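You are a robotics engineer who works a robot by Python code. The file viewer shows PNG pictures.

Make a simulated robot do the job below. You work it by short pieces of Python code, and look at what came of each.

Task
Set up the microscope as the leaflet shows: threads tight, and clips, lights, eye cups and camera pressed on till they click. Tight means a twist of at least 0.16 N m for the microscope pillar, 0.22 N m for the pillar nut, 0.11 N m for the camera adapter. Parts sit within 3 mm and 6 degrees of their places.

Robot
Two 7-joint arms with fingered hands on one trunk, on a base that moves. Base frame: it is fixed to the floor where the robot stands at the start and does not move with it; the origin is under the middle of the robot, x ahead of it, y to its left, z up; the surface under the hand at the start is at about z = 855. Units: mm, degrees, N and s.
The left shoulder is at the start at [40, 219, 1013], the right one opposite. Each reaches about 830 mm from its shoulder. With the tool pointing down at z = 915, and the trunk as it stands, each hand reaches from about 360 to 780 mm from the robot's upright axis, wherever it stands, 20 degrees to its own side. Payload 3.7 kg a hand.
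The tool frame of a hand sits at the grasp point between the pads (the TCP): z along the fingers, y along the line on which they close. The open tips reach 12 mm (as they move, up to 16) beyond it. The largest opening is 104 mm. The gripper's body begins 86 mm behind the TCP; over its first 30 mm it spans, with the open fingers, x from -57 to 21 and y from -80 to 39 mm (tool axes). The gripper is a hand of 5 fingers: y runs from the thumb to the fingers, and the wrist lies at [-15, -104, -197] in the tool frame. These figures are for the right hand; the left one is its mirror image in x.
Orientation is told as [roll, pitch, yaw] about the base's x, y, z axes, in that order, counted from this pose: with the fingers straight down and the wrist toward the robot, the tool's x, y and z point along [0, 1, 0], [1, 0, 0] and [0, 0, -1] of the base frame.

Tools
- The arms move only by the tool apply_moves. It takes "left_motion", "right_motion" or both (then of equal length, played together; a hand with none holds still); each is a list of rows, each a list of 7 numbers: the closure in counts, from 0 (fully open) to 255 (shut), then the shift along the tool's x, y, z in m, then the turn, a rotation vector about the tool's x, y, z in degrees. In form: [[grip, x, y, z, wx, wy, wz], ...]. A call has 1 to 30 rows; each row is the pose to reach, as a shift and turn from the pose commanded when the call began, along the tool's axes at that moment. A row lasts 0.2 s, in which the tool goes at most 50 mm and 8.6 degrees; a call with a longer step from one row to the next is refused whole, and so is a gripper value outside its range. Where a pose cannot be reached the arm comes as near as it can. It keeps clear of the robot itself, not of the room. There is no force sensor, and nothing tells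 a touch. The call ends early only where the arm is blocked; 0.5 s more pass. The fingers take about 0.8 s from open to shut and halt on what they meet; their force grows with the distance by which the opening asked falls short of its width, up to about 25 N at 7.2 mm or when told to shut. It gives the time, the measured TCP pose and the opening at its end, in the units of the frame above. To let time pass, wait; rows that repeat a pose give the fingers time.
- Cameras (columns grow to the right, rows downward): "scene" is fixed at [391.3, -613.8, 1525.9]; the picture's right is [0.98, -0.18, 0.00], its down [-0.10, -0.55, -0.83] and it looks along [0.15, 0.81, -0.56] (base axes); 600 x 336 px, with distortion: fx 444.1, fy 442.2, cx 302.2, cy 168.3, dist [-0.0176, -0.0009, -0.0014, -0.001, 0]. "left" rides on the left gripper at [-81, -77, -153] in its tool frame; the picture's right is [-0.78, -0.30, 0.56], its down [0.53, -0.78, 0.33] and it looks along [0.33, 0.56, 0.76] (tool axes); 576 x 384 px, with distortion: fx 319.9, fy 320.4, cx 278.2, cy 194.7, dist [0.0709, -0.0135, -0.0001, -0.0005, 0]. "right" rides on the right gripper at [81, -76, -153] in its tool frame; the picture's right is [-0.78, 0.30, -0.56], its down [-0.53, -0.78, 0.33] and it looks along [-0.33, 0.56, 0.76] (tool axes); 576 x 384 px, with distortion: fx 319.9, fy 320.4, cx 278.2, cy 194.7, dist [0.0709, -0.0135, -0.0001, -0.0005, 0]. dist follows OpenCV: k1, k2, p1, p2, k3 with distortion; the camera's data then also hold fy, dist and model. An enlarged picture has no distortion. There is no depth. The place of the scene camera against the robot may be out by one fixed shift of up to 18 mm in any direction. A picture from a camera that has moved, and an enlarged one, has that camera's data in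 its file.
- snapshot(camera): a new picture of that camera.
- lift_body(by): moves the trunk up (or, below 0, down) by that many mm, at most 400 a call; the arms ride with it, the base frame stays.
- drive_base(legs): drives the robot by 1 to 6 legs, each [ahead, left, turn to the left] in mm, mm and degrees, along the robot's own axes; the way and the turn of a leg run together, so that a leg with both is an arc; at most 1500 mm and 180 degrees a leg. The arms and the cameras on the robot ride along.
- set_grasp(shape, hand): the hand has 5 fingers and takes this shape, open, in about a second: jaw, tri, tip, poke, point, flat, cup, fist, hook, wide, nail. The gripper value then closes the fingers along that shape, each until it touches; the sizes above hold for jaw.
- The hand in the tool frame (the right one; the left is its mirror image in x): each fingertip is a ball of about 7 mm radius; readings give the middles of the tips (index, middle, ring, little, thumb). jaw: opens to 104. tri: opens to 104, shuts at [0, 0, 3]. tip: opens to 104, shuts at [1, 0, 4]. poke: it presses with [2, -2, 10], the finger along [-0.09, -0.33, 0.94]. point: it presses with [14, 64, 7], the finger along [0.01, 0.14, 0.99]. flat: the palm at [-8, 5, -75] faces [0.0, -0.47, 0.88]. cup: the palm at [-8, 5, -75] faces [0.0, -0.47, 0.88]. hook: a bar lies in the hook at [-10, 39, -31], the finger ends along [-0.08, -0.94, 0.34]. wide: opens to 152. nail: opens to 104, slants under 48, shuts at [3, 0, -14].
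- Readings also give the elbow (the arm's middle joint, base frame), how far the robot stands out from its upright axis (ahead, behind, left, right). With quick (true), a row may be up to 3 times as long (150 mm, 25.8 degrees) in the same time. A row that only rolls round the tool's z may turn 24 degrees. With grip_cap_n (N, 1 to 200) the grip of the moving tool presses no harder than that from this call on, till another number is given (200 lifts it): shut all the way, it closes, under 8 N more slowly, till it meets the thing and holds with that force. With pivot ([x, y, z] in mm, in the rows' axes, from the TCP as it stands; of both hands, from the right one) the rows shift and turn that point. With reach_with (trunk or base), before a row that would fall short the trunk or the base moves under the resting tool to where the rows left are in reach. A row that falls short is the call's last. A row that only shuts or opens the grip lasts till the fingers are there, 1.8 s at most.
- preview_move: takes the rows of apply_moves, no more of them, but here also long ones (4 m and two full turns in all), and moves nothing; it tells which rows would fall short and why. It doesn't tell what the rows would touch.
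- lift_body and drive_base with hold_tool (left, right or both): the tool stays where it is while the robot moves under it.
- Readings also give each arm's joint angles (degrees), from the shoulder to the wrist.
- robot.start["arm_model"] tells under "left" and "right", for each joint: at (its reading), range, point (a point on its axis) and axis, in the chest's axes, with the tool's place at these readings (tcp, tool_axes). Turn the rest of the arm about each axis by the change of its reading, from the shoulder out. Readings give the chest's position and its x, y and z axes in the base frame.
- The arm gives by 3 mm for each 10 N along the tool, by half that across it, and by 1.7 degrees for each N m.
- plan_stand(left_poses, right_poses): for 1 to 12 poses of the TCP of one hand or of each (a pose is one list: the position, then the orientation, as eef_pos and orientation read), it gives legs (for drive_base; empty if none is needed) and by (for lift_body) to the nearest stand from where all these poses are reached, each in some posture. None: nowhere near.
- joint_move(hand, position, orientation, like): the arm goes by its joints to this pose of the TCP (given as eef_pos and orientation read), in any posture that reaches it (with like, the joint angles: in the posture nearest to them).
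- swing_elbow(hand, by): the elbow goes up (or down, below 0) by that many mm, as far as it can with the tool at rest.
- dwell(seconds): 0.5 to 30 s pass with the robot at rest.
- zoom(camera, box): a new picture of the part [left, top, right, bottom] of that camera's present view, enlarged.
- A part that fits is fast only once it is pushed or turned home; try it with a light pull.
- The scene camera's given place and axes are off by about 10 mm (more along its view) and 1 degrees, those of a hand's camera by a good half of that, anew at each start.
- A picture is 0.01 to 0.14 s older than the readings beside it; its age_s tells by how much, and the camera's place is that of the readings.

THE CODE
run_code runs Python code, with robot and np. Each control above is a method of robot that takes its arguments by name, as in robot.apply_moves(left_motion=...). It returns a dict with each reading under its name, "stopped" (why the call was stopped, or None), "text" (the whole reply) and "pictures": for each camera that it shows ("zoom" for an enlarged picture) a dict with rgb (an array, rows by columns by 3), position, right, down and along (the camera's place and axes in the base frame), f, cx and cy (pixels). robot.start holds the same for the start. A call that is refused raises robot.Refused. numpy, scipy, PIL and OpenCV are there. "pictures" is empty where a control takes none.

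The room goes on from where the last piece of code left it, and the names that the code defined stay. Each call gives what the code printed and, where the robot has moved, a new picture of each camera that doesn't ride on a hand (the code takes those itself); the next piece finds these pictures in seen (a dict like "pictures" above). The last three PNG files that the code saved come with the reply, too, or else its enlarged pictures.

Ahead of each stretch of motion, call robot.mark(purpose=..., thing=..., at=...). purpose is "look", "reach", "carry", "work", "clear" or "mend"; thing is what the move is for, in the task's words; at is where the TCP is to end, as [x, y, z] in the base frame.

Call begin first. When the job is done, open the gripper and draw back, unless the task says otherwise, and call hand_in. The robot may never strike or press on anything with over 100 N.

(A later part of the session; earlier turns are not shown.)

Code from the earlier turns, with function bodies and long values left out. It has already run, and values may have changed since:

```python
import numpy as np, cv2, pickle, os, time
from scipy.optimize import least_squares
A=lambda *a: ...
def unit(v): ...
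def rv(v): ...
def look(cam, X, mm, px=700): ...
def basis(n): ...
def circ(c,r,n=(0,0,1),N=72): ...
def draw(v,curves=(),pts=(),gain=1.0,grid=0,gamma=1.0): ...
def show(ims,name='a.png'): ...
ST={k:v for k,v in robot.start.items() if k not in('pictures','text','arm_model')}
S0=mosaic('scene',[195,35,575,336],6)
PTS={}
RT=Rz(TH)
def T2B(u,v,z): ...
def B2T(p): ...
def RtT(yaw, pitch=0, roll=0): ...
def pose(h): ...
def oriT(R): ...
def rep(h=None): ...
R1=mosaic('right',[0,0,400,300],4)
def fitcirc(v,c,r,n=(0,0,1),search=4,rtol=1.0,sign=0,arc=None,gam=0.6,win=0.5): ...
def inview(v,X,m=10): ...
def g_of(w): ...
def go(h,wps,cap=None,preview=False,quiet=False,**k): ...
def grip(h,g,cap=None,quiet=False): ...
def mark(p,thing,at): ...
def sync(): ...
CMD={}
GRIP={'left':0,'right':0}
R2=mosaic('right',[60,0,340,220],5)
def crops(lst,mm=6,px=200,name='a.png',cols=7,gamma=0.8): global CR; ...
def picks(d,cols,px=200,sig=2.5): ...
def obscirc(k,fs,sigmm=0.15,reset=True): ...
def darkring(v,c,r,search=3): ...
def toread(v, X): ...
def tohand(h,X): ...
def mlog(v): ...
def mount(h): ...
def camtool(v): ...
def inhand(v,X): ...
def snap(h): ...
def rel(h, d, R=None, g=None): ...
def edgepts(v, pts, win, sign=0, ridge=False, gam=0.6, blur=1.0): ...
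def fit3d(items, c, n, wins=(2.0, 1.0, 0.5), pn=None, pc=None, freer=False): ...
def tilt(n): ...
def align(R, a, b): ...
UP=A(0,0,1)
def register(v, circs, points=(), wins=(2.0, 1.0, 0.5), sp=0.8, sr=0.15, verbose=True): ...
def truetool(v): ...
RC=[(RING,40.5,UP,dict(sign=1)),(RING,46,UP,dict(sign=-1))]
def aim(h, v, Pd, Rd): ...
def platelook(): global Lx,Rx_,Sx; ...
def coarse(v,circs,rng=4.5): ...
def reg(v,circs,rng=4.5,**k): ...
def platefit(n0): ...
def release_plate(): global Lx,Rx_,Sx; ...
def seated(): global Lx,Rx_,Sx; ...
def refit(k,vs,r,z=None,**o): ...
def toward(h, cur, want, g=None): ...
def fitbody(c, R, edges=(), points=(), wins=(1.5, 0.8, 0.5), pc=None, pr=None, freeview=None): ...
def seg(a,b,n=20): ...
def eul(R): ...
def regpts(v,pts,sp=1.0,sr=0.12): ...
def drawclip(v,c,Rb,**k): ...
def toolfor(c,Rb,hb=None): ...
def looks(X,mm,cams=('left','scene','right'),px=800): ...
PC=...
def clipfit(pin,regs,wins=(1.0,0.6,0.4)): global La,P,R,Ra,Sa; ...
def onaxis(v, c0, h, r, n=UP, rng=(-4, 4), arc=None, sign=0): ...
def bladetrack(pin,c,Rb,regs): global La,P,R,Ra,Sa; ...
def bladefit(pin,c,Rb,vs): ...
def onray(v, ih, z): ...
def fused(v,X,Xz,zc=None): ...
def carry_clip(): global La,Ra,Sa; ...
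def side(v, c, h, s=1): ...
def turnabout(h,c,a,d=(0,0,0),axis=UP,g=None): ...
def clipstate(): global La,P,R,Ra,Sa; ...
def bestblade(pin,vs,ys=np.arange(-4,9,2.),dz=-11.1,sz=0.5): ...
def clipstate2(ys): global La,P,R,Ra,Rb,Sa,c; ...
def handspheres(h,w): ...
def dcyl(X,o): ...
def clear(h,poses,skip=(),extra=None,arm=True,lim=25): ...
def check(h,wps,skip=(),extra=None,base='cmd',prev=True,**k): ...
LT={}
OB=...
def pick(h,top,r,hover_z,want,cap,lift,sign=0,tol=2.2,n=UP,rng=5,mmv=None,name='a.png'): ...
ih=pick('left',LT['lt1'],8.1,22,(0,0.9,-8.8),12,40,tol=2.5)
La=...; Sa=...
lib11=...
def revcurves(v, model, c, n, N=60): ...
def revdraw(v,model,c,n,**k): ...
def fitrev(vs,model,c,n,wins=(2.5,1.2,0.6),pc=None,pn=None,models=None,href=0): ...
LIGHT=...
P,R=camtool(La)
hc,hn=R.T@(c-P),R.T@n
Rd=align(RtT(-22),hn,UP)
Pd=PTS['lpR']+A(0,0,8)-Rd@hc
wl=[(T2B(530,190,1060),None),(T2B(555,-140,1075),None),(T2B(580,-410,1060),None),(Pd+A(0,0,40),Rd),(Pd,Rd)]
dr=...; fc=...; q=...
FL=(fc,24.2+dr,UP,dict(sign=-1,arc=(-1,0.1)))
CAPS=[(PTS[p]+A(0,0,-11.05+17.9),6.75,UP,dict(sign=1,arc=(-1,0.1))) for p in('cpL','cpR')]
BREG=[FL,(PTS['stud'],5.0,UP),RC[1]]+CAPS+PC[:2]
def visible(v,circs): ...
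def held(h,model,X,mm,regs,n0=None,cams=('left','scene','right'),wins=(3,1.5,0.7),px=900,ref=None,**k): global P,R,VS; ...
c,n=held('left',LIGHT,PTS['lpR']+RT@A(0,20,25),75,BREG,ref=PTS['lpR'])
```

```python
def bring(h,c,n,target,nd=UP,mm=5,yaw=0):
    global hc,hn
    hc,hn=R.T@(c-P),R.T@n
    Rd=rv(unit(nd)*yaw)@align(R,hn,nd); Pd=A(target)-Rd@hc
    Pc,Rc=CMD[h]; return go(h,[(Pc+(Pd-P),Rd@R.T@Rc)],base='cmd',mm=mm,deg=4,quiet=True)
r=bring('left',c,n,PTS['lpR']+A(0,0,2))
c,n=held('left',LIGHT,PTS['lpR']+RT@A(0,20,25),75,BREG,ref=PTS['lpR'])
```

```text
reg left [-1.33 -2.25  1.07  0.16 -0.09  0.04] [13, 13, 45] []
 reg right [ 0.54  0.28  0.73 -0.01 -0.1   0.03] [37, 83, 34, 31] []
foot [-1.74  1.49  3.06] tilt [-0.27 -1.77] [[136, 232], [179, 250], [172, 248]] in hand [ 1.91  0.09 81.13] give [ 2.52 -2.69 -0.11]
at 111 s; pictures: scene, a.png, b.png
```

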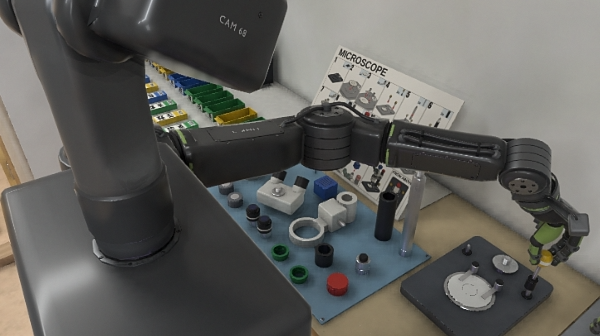

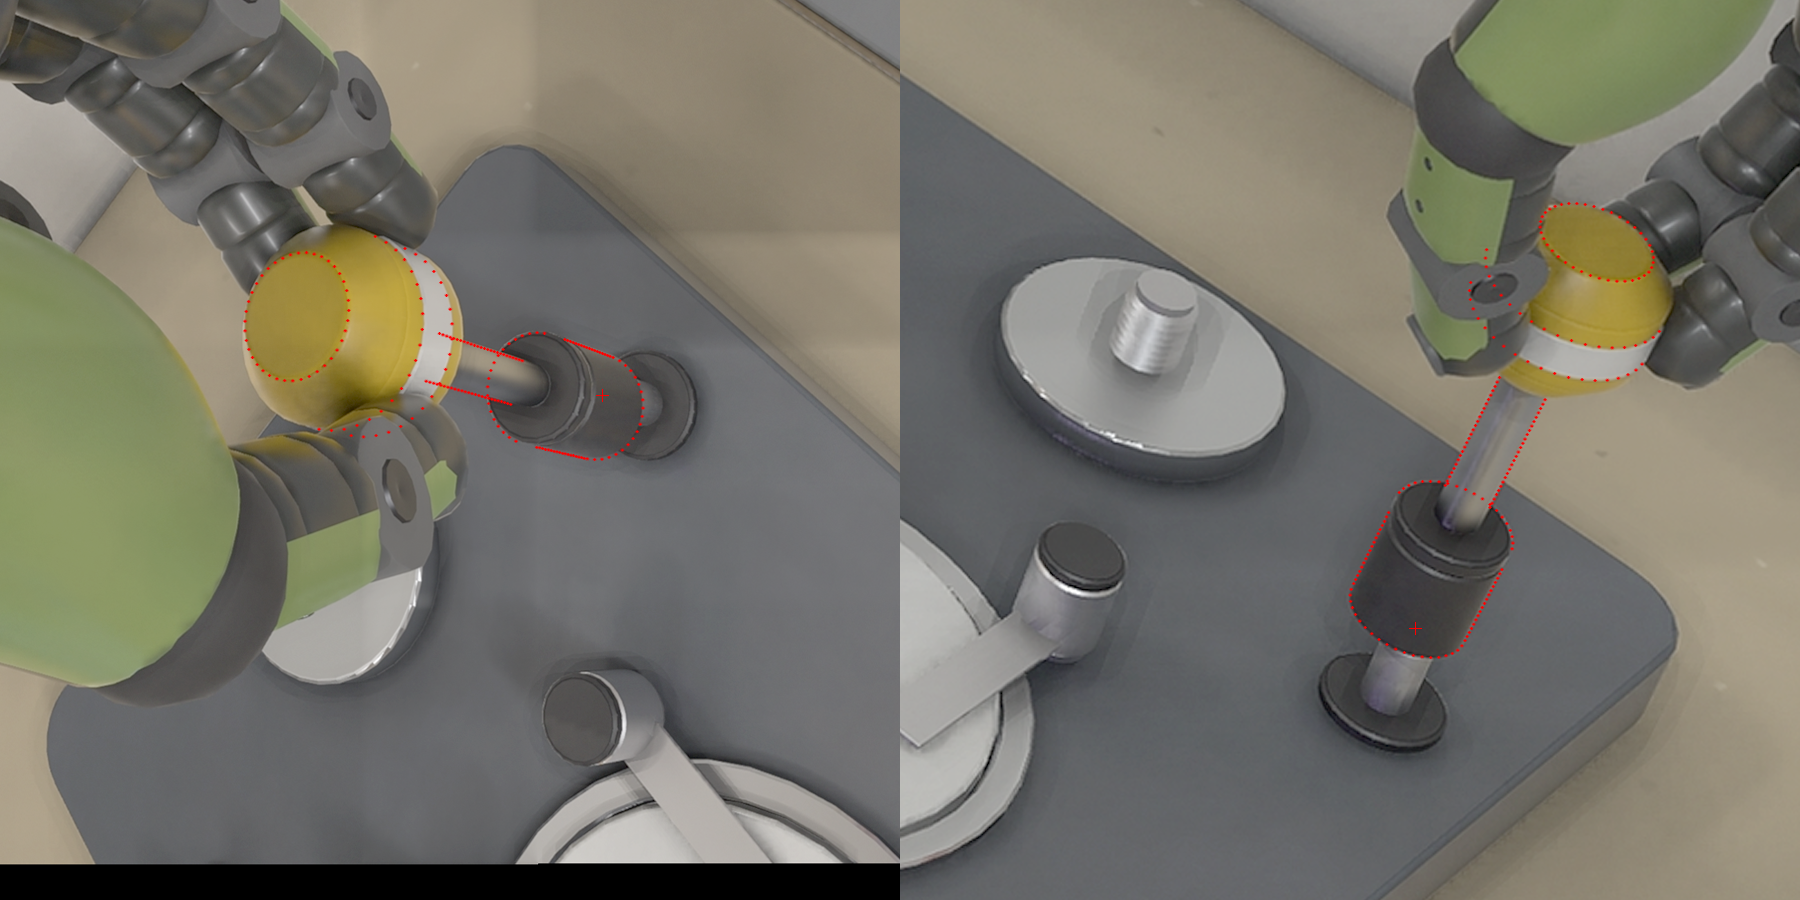

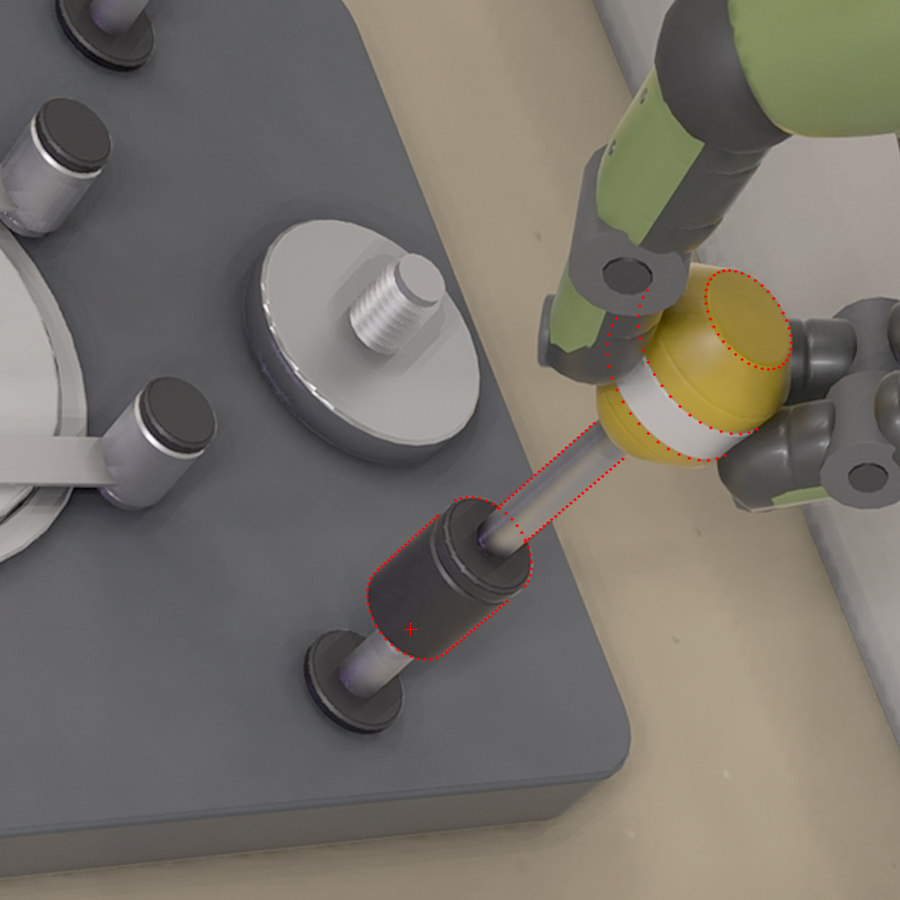

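```python
hc,hn=R.T@(c-P),R.T@n
d=PTS['lpR']-c
r=go('left',[rel('left',(d[0],d[1],-1.5)),rel('left',(d[0],d[1],-7))],base='cmd',mm=2.5,blend=0,quiet=True); print(ST['left_fingertips'])
c,n=held('left',LIGHT,PTS['lpR']+RT@A(0,20,25),75,BREG,ref=PTS['lpR'])
```

```text
[[-8.5, 13.3, 3.6], [8.5, 15.8, 4.2], [25.2, -4.1, -64.3], [37.1, -5.2, -70.6], [-0.2, -18.4, 3.1]]
 reg left [-0.66 -1.66  1.43  0.08 -0.08 -0.06] [5, 20, 43] []
 reg right [ 0.5   0.21  0.66 -0.03 -0.08  0.03] [36, 83, 34, 33] []
foot [-0.33 -0.58 -3.41] tilt [-0.21 -1.57] [[130, 226], [154, 237], [191, 248]] in hand [ 0.91 -0.17 79.8 ] give [ 3.04 -2.17 -0.88]
at 112 s; pictures: scene, a.png, b.png
```

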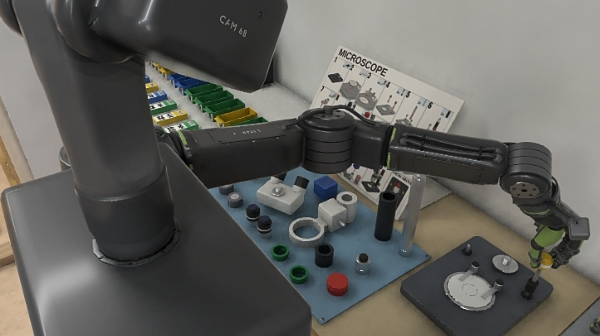

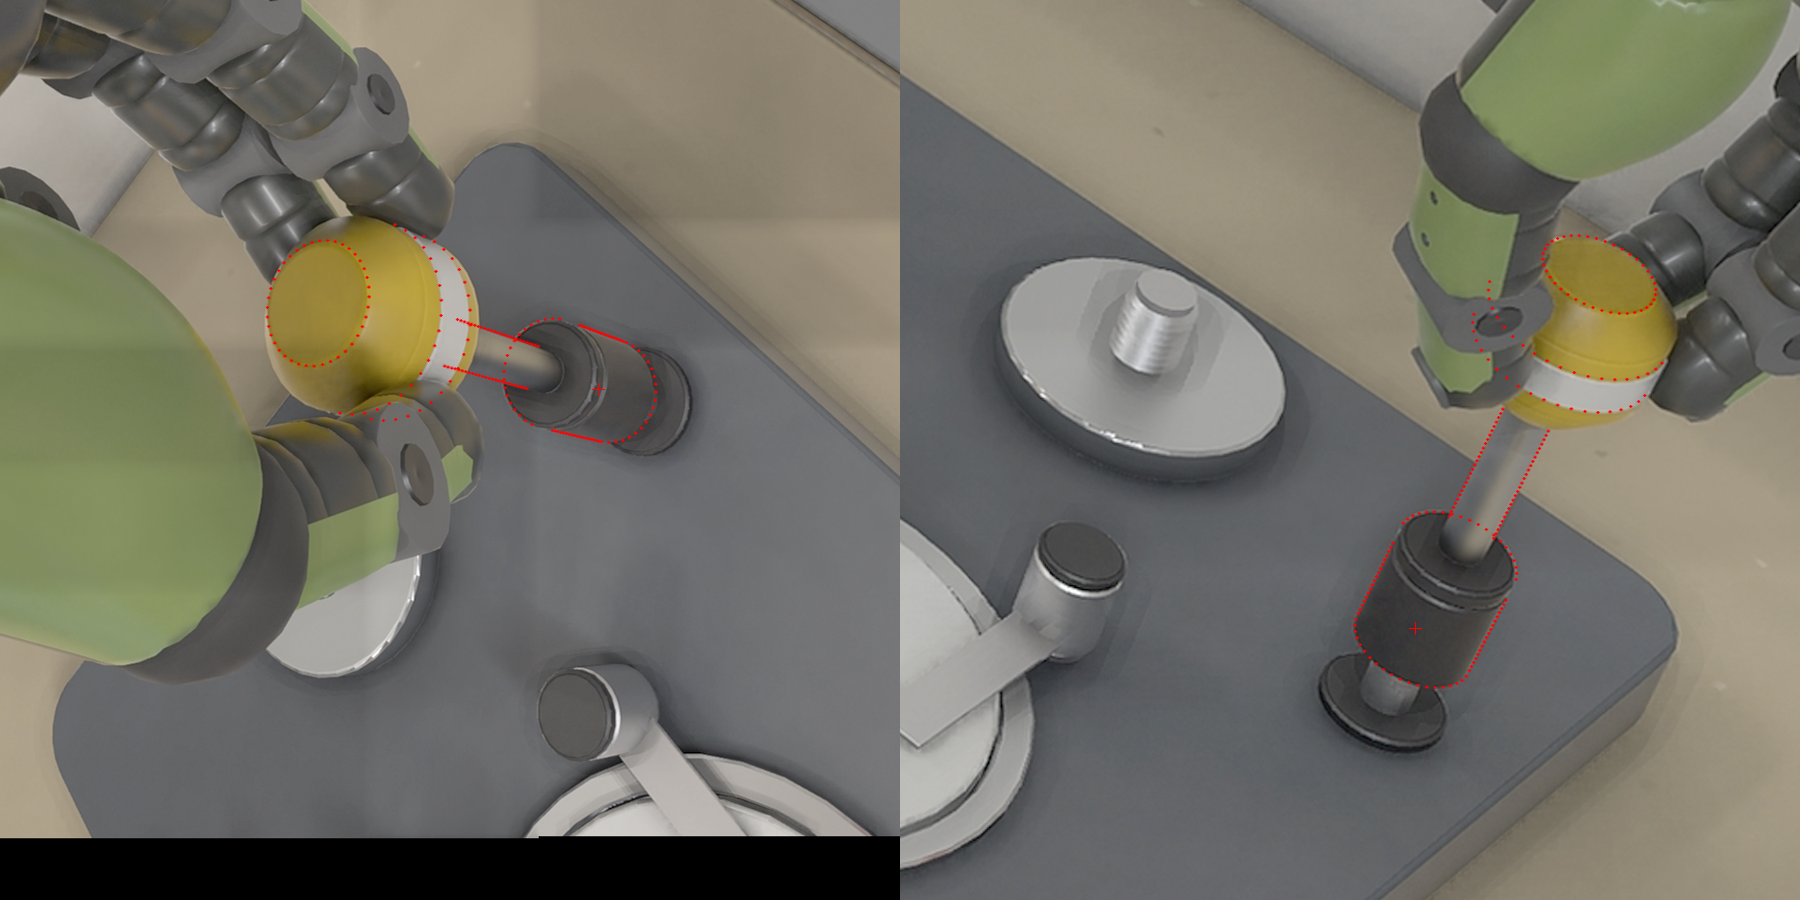

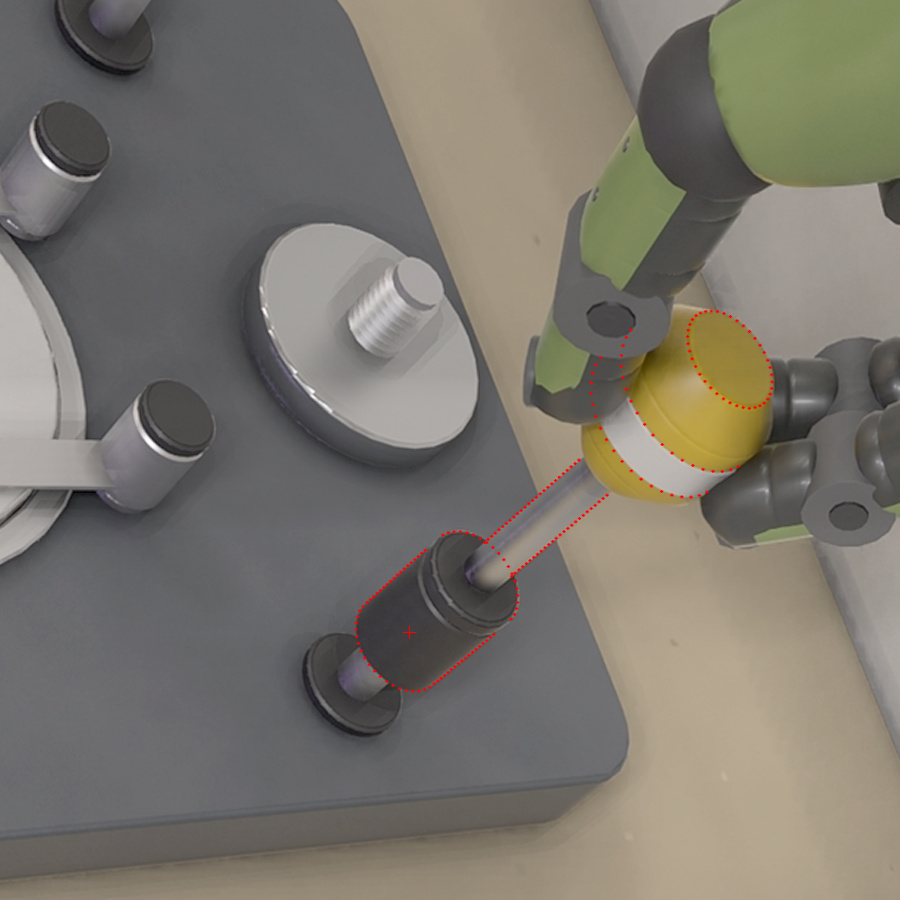

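```python
def seat_light(pin,c,n,over=6.5):
    global hc,hn
    hc,hn=R.T@(c-P),R.T@n; g0=(P-CMD['left'][0])[2]
    d=PTS[pin]-(c+n*77); dz=(PTS[pin][2]-18)-c[2]
    mark('work','light',P+A(d[0],d[1],dz))
    go('left',[rel('left',(d[0],d[1],dz*0.5)),rel('left',(d[0],d[1],dz-over))],base='cmd',mm=4,blend=0,cap=18,quiet=True); print(ST['left_fingertips'])
    hc=hc+A(0,0,-1); hn=R.T@UP
    c,n=held('left',LIGHT,PTS[pin]+RT@A(0,20 if pin=='lpR' else -20,20),75,BREG,ref=PTS[pin])
    return c,n,g0
c,n,g0=seat_light('lpR',c,n)
```

```text
[[-9.5, 13.0, 3.4], [9.7, 15.2, 2.9], [25.2, -4.1, -64.3], [37.1, -5.2, -70.6], [-0.2, -18.4, 3.1]]
 reg left [-0.91 -1.77  1.15  0.12 -0.06  0.  ] [7, 9, 45] []
 reg right [ 0.83  0.62  0.86 -0.13 -0.05  0.04] [33, 81, 39, 32] []
foot [ -0.58  -0.29 -16.71] tilt [0.63 0.14] [[180, 237], [147, 241], [154, 249]] in hand [-1.28 -0.84 78.92] give [ 3.07 -2.54  6.1 ]
at 114 s; pictures: scene, a.png, b.png
```

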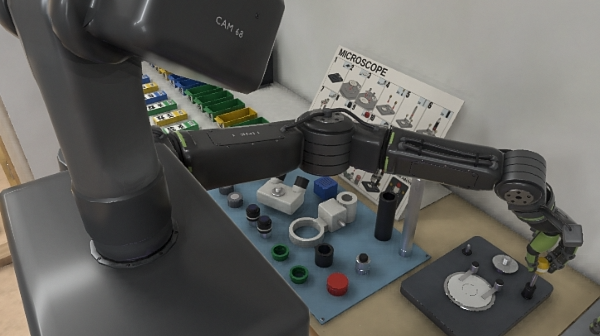

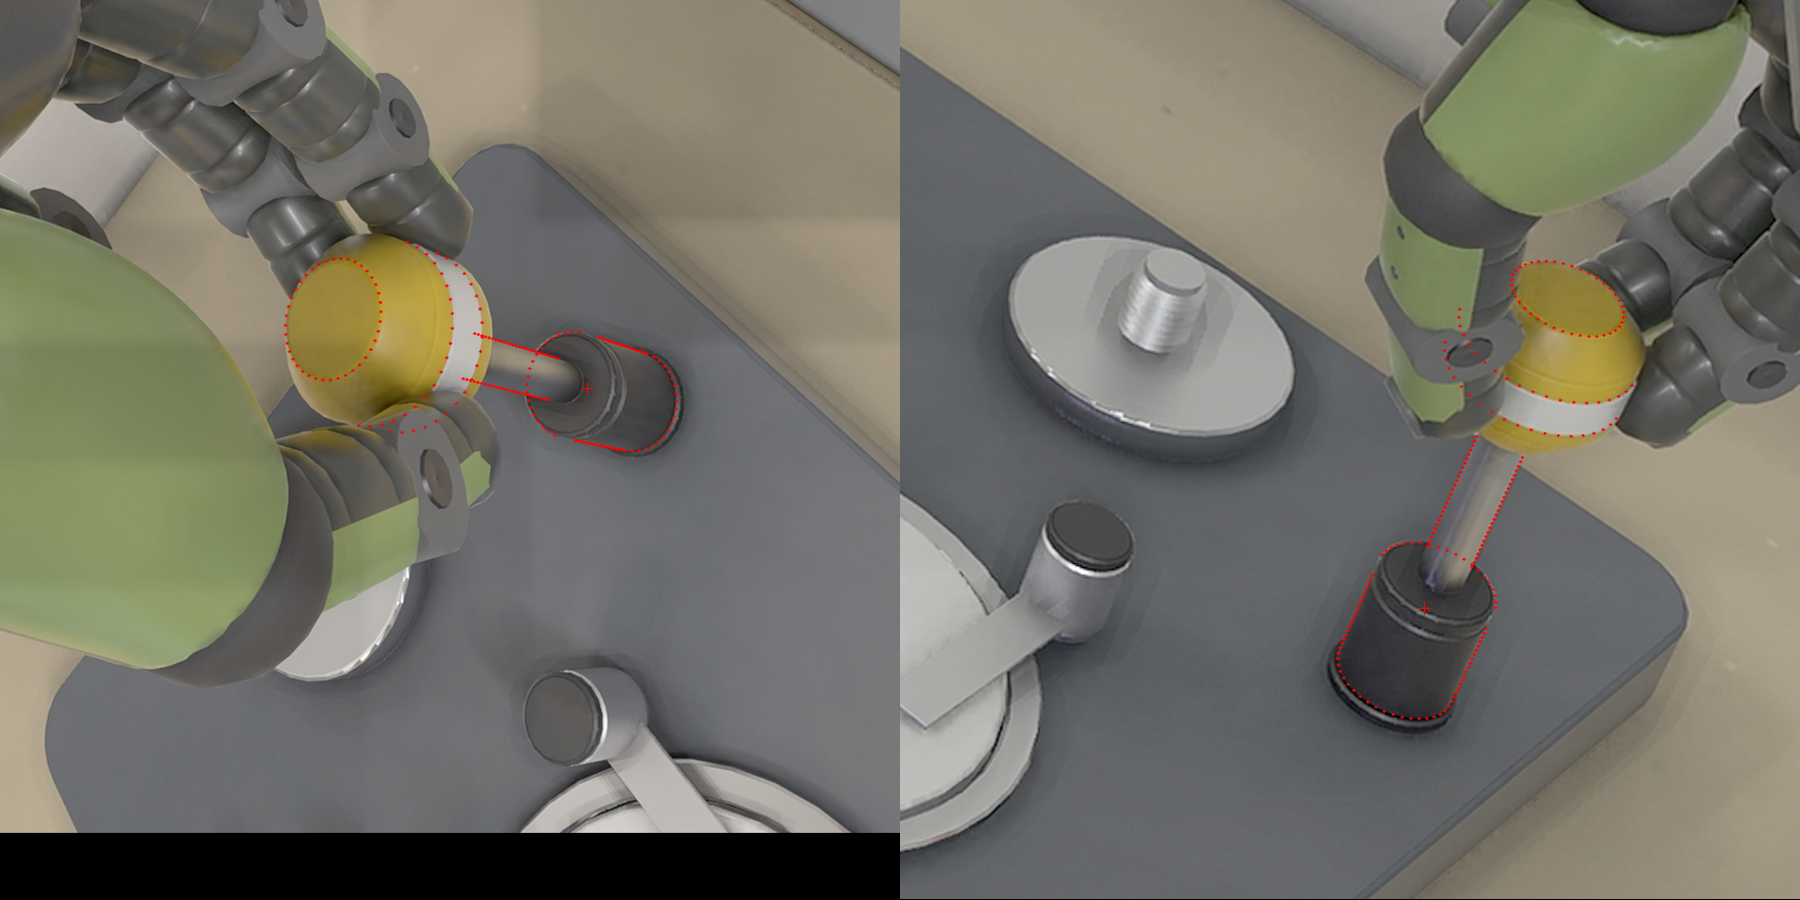

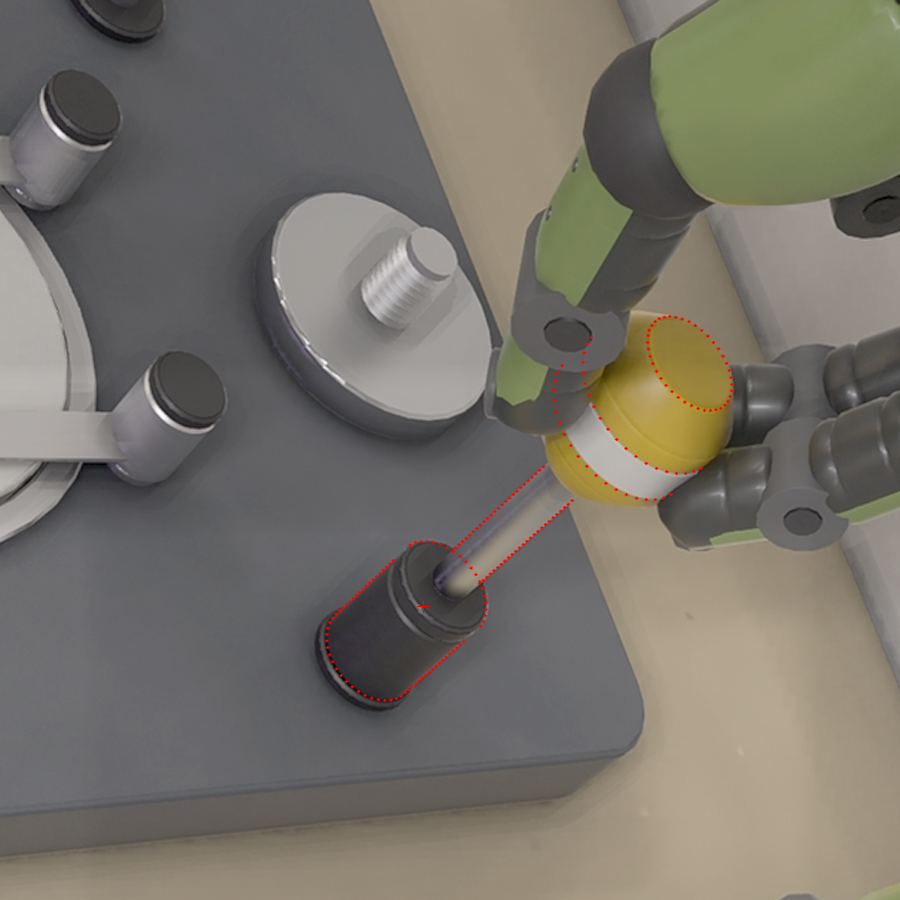

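```python
def onpin(v,model,base,n=UP,rng=3):
    c,nn,q=fitrev([v],model,base,n,(rng,1.2,0.6),pc=(0.01,0.01,30) if abs(n[2])>0.99 else None,pn=0.5); return c,nn,q
def pulltest(h,model,base,X,mm,regs,g0,pull=2.2,cams=('left','scene','right')):
    global VS,P,R
    s0=[v for v in VS if v.cam=='scene'][0]; b=onpin(s0,model,base); gv=(P-CMD[h][0])[2]-g0
    go(h,[rel(h,(0,0,gv+pull))],base='cmd',mm=5,quiet=True)
    VS=looks(X,mm,cams,900)
    for v in VS:
        if v.cam!='scene': reg(v,visible(v,regs),verbose=False)
    P,R=truetool([v for v in VS if v.cam==h][0]); s1=[v for v in VS if v.cam=='scene'][0]; a=onpin(s1,model,base)
    print('pressed give',gv,'height before/after',(b[0]-base)[2],(a[0]-base)[2],tilt(a[1]),b[2],a[2],'give now',(P-CMD[h][0])[2]-g0)
    show([revdraw(s0,model,b[0],b[1],gamma=0.6),revdraw(s1,model,a[0],a[1],gamma=0.6)],'a.png')
pulltest('left',LIGHT,PTS['lpR']+A(0,0,-17.5),PTS['lpR']+RT@A(0,20,20),75,BREG,g0)
```

```text
pressed give 6.97301890177755 height before/after -0.6627943665167777 -0.5881916726575582 [0.99 0.92] [[171, 229]] [[163, 233]] give now -1.6072509872346927
at 114 s; pictures: scene, a.png
```

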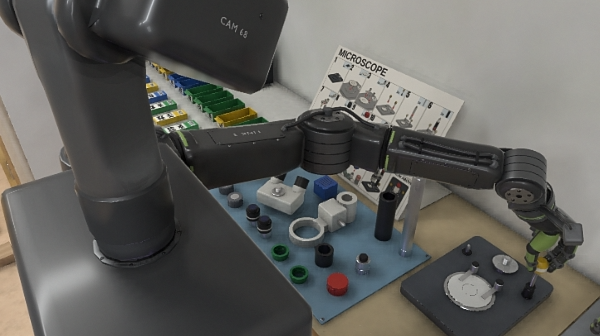

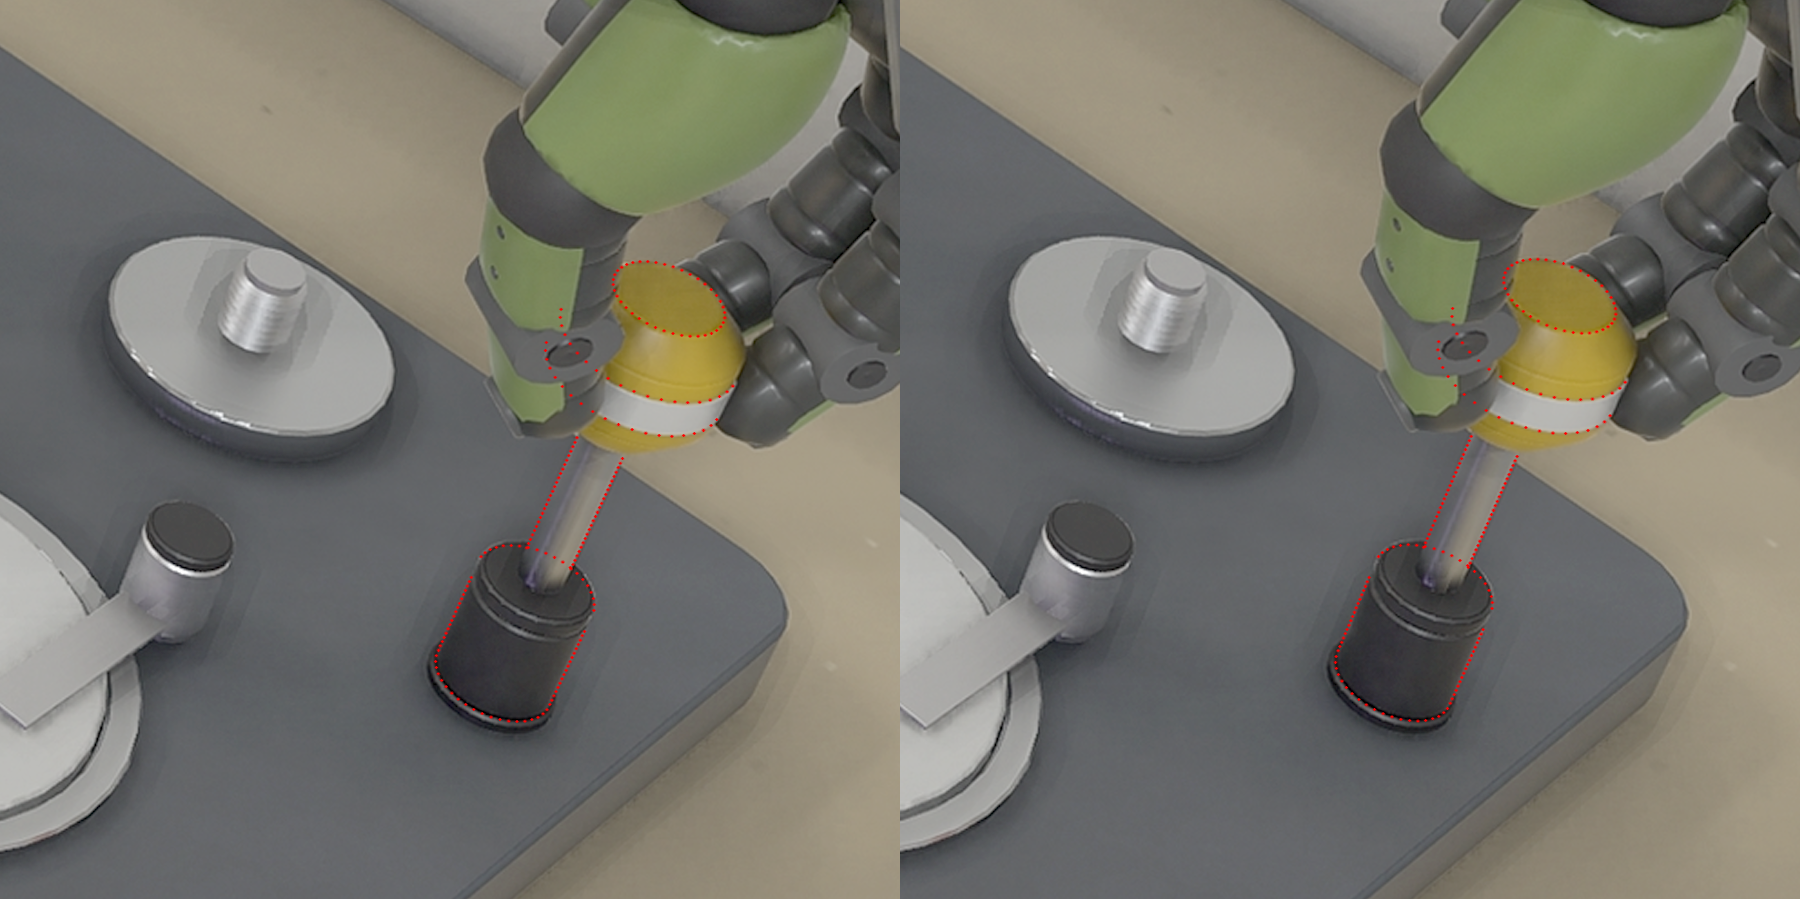

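```python
OB['ltR']=(751.7,-509.6,13,870,963)
mark('clear','light',P+A(0,0,60))
r=grip('left',g_of(42),quiet=True)
Rg=RtT(0); G=LT['lt2']-A(0,0,9)
wl=[rel('left',(0,0,70)),(T2B(575,-410,1040),Rg),(T2B(510,-100,1040),None),(G+A(0,0,85),None),(G+A(0,0,31),None)]
check('left',wl+[(G,None)],blend=40)
mark('reach','light',G)
r=go('left',wl,base='cmd',blend=40)
ih=pick('left',LT['lt2'],8.1,22,(0,0.9,-8.8),12,40,tol=2.5)
```

```text
clearance left 66 rows: [('ltR', (5.9, 0, 8)), ('lt2', (6.4, 64, 0))]
  25 every row is in reach
left T [459.51 204.31 967.3 ] [-0.    0.2  -0.15] w 42.3 q [ 91. 108. -96.  92. 102. -50. -21.] elb [  80.  124. 1192.] t 121.9
   off from aim (table axes) [ 0.88 -2.56  1.5 ] [ 0.    0.2  -0.15]
hover [ 1.84 -0.07 23.56] [25.17 23.5  22.  ] (np.float64(8.261029280684772), 0.8)
at [ 1.21  1.63 -8.8 ] [-9.19 -8.41 -8.8 ] (np.float64(8.222156942844366), 0.7000000000000001)
left T [457.39 206.4  935.4 ] [-0.    0.2  -0.15] w 18.2 q [  90.  107. -101.   92.  104.  -44.  -23.] elb [  83.  125. 1197.] t 124.5
   tips [[-8.9, 15.2, 4.1], [9.4, 16.3, 3.9], [24.8, -6.8, -55.2], [35.9, -7.1, -61.8], [0.3, -18.6, 2.8]]
at 125 s; pictures: scene, a.png
```

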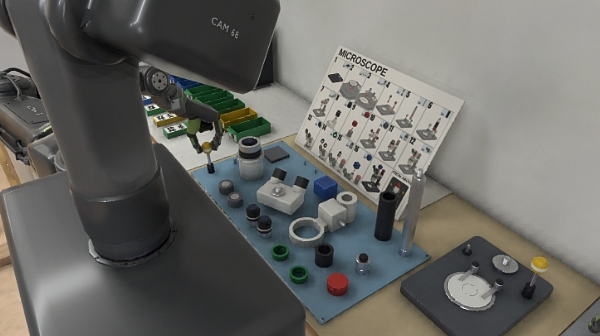

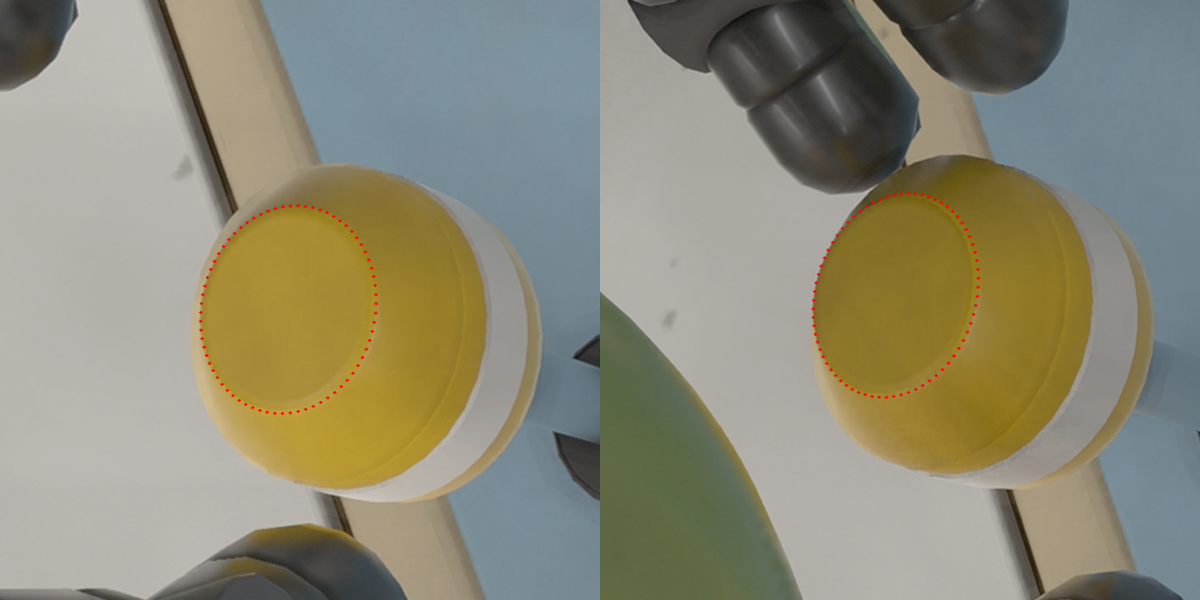

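```python
del OB['lt2']
hc,hn=A(1,0.8,80.8),A(0,0,-1)
Rd=RtT(14); Pd=PTS['lpL']+A(0,0,7)-Rd@hc-RT@A(3,-2,-0.5)
wl=[rel('left',(0,0,70)),(T2B(480,150,1070),None),(T2B(555,-140,1075),None),(T2B(590,-420,1060),Rd),(Pd+RT@A(-15,-20,45),Rd),(Pd+A(0,0,20),Rd),(Pd,Rd)]
check('left',wl,extra=np.array([[0,3,72,10],[0,2,40,5]]),blend=40)
mark('carry','light',Pd-A(0,0,25))
r=go('left',wl[:1],base='cmd',mm=22,quiet=True)
r=go('left',wl[1:],base='cmd',blend=40); print(ST['left_fingertips'])
c,n=held('left',LIGHT,PTS['lpL']+RT@A(0,-20,25),75,BREG,ref=PTS['lpL'],wins=(4,2,1,0.6))
```

```text
clearance left 63 rows: [('table', (5.7, 0, 'held')), ('pil', (21.4, 41, 10))]
  24 every row is in reach
left T [ 750.75 -373.26  978.8 ] [ 0.1   0.1  13.85] w 16.9 q [ 88.  11. -90.  70.  53. -79.  77.] elb [ 473. -143. 1187.] t 131.4
   off from aim (table axes) [ 2.18 -0.43 -0.52] [ 0.07  0.12 -0.15]
[[-8.9, 13.8, 4.0], [8.8, 14.8, 4.4], [25.9, -4.0, -66.3], [36.8, -5.3, -70.8], [-1.2, -18.1, 3.0]]
 reg left [ 1.44 -1.7   2.15  0.13  0.04  0.04] [44, 54, 42] []
 reg right [ 0.87 -0.03  0.77 -0.02 -0.08  0.03] [31, 81, 19, 24, 46, 39] []
foot [ 1.59 -0.05  8.04] tilt [-1.48 -0.62] [[163, 234], [170, 205], [146, 187]] in hand [-0.03  1.51 79.98] give [ 3.88 -1.31 -0.28]
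at 131 s; pictures: scene, a.png, b.png
```

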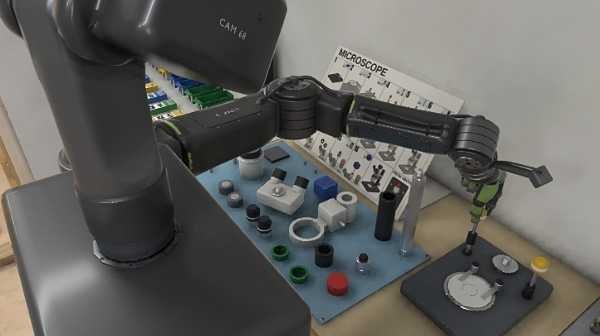

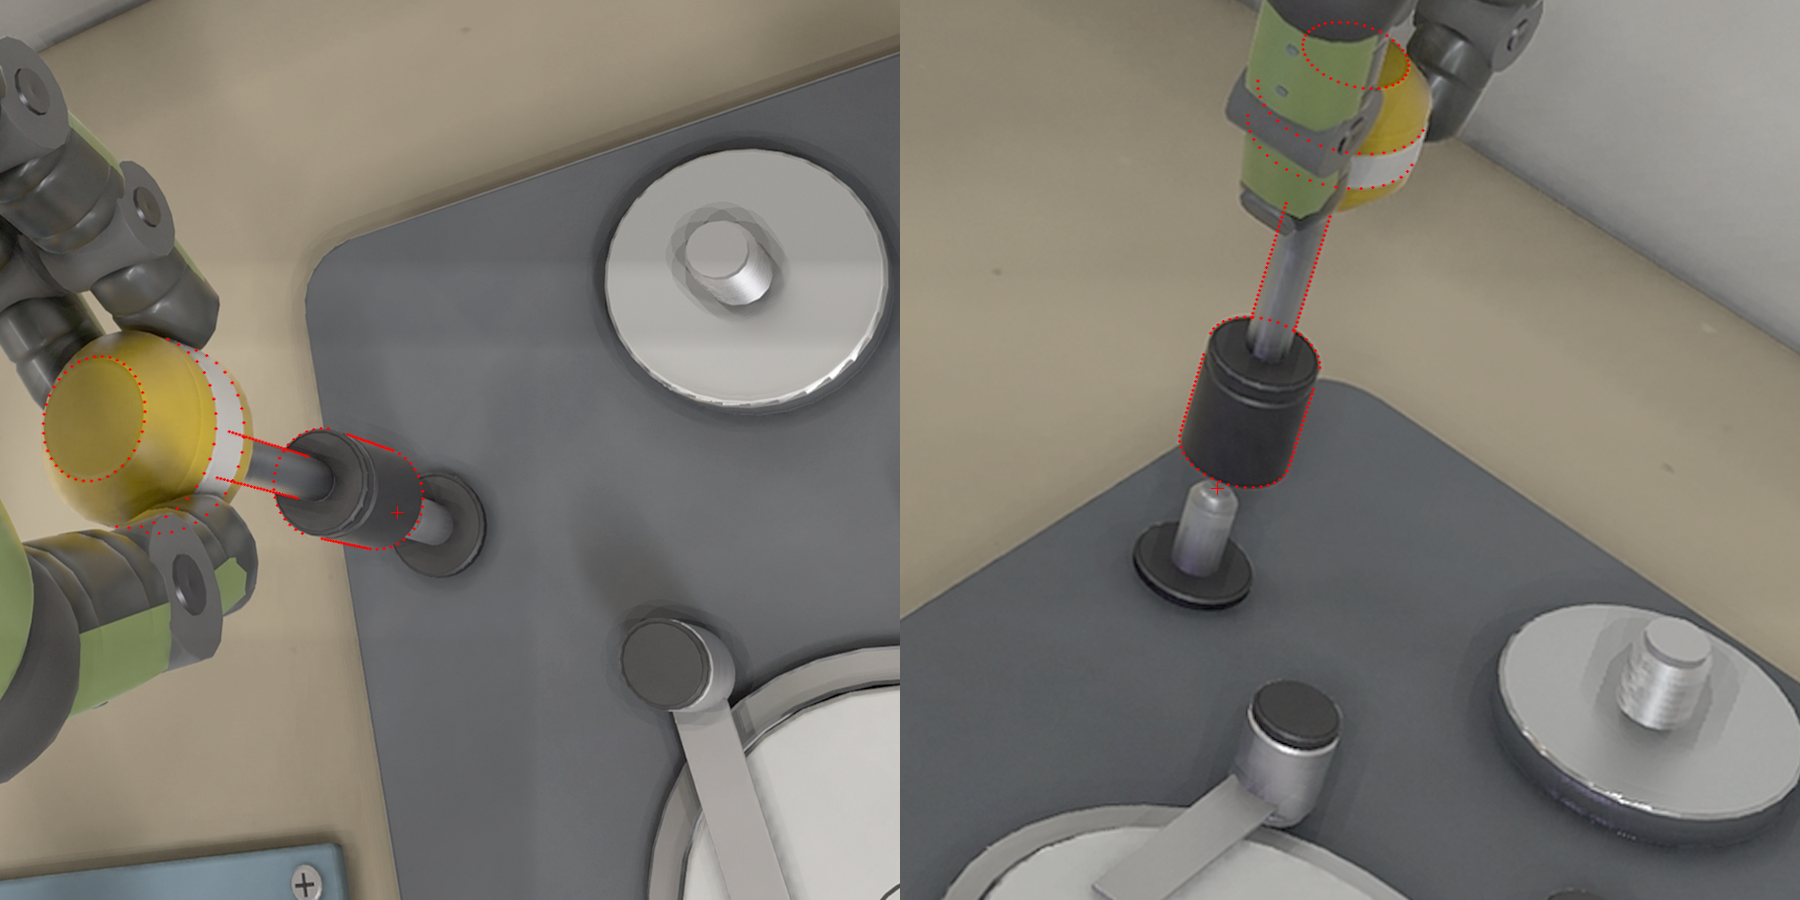

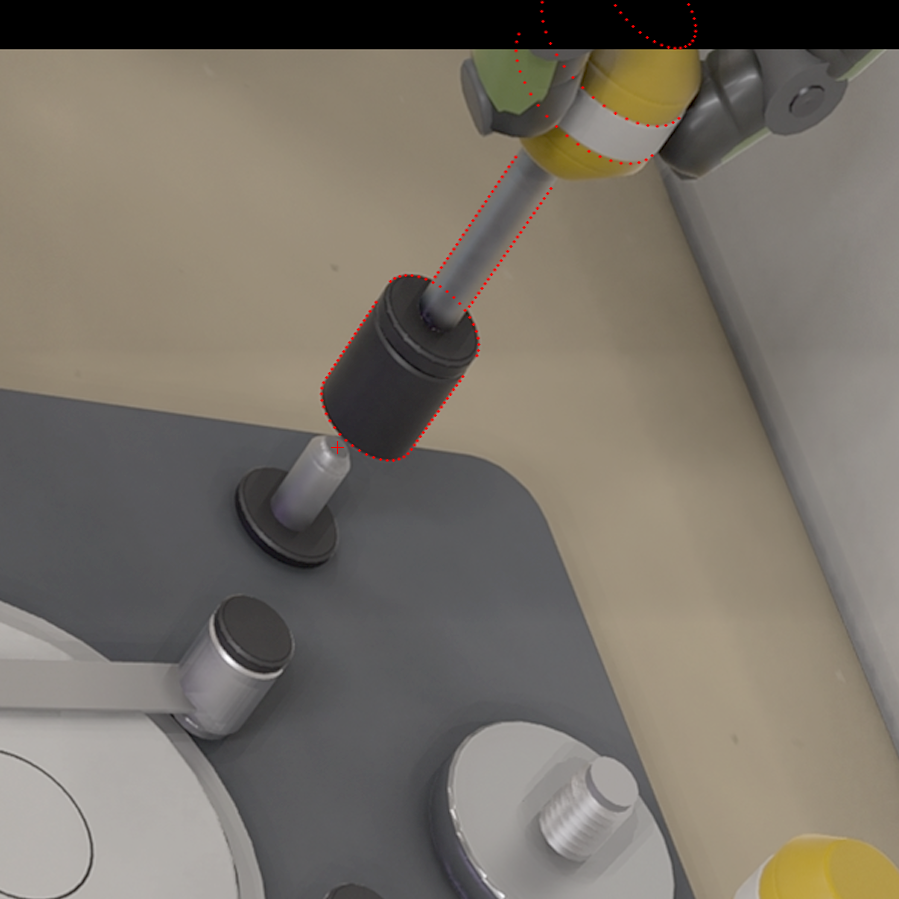

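```python
import inspect
import types
fn=[(k,str(inspect.signature(v))) for k,v in list(globals().items()) if isinstance(v,types.FunctionType) and not k.startswith('_')]
print([k for k,_ in fn])
rep('left'); print(B2T(c-PTS['lpL']),tilt(n),GRIP)
show([revdraw(v,LIGHT,c,n,pts=[PTS['lpL']],gamma=0.6) for v in VS[:2]],'a.png')
```

```text
['save', 'Z', 'least_squares', 'map_coordinates', 'gaussian_filter', 'A', 'unit', 'Rtool', 'ori', 'rv', 'Rz', 'Ry', 'Rx', 'ortho', 'tri', 'zoomv', 'mosaic', 'rawpix', 'look', 'basis', 'circ', 'draw', 'show', 'addobs', 'rectify', 'applyH', 'leaf_match', 'BA', 'extra', 'T2B', 'B2T', 'fk', 'ik', 'chestT', 'ikT', 'RtT', 'yawrange', 'mir', 'tips', 'ball', 'tipshow', 'known', 'knres', 'panel', 'upd', 'pose', 'oriT', 'rep', 'fitcirc', 'inview', 'sheet', 'label', 'multi', 'profile', 'g_of', 'ang', 'slerp', 'dense', 'plan', 'torows', 'run', 'go', 'go2', 'grip', 'mark', 'sync', 'standnow', 'sweep', 'handpts', 'jpath', 'crops', 'picks', 'obscirc', 'darkring', 'toread', 'tohand', 'inhand', 'mlog', 'mount', 'camtool', 'snap', 'rel', 'edgepts', 'fit3d', 'tilt', 'align', 'platelook', 'register', 'truetool', 'platefit', 'aim', 'coarse', 'reg', 'release_plate', 'seated', 'refit', 'toward', 'fitbody', 'seg', 'eul', 'regpts', 'drawclip', 'toolfor', 'looks', 'clipfit', 'onaxis', 'bladetrack', 'bladefit', 'onray', 'fused', 'carry_clip', 'side', 'turnabout', 'bestblade', 'clipstate', 'clipstate2', 'handspheres', 'dcyl', 'clear', 'check', 'pick', 'revcurves', 'revdraw', 'fitrev', 'visible', 'held', 'bring', 'seat_light', 'onpin', 'pulltest']
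left T [ 750.75 -373.26  978.8 ] [ 0.1   0.1  13.85] w 16.9 q [ 88.  11. -90.  70.  53. -79.  77.] elb [ 473. -143. 1187.] t 131.4
[ 1.59 -0.05  8.04] [-1.48 -0.62] {'left': np.float64(255.0), 'right': 0}
at 131 s; pictures: a.png
```

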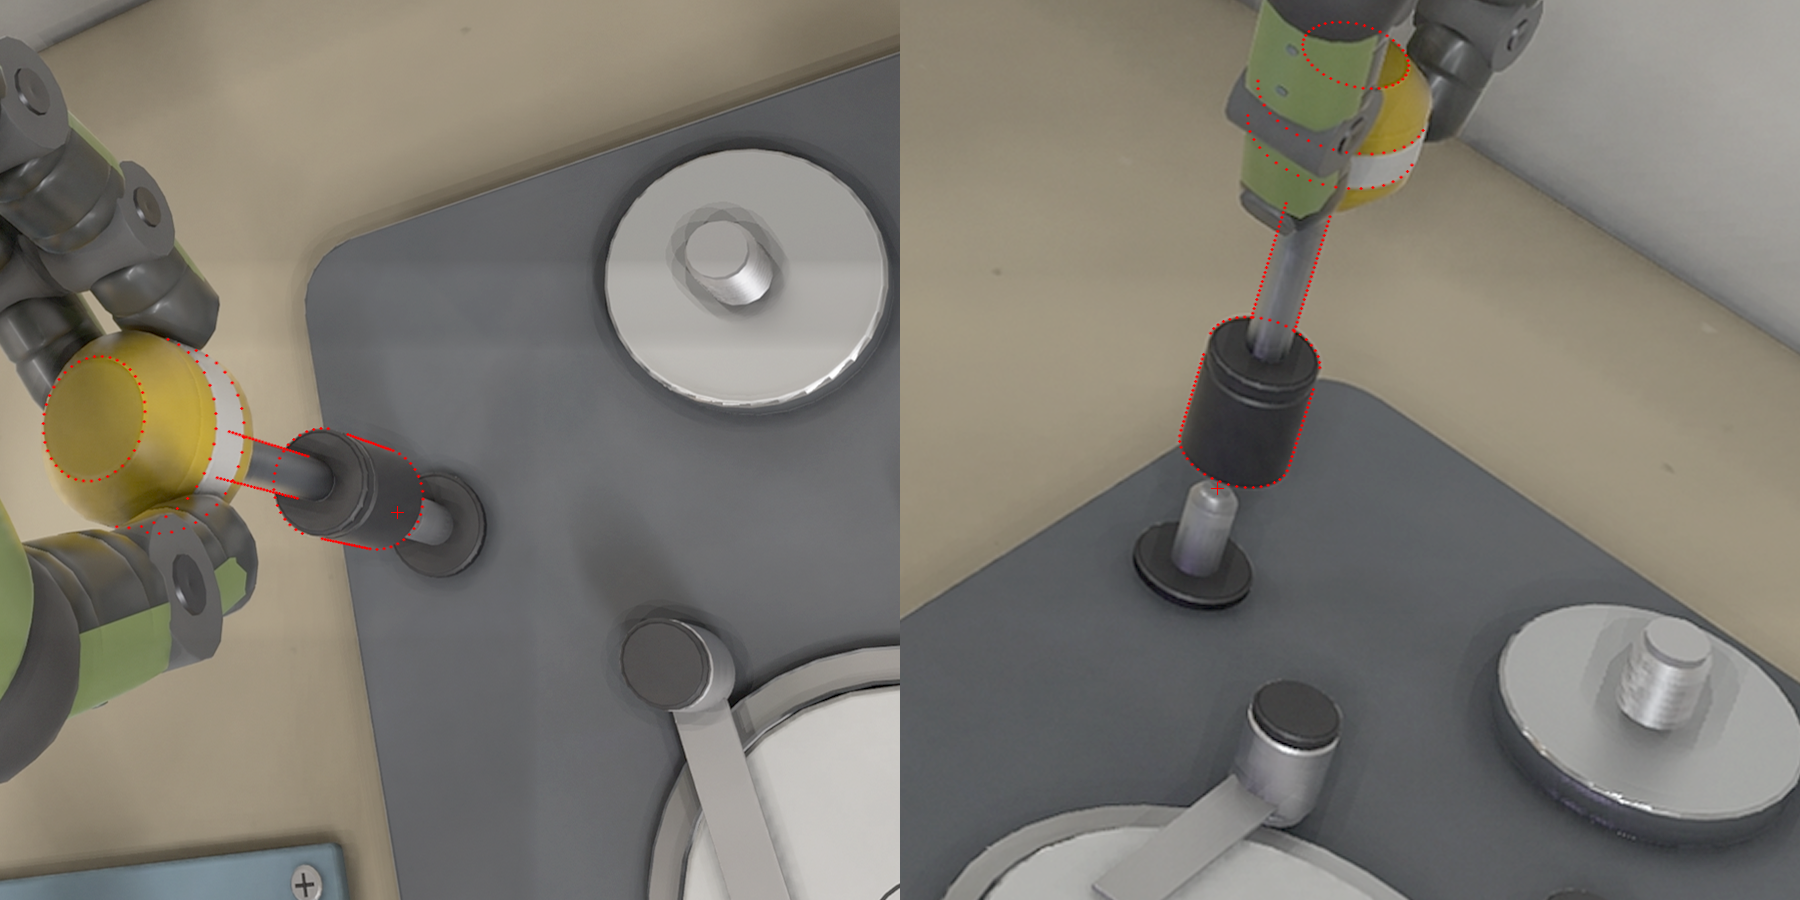

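```python
hc,hn=R.T@(c-P),R.T@n; d=PTS['lpL']-c
mark('carry','light',P+A(d[0],d[1],-12))
go('left',[rel('left',(d[0],d[1],-5)),rel('left',(d[0],d[1],-12))],base='cmd',mm=4,blend=0,quiet=True)
c,n=held('left',LIGHT,PTS['lpL']+RT@A(0,-20,25),75,BREG,ref=PTS['lpL'])
```

```text
reg left [ 0.3  -1.86  0.08  0.13  0.02  0.02] [44, 66, 47] []
 reg right [ 0.77 -0.14  0.81 -0.02 -0.07  0.04] [32, 81, 18, 31, 46, 39] []
foot [-0.33  0.15 -4.21] tilt [-1.98  0.02] [[137, 220], [150, 213], [141, 208]] in hand [-0.87  1.98 79.88] give [ 2.86 -0.43 -0.62]
at 133 s; pictures: scene, a.png, b.png
```

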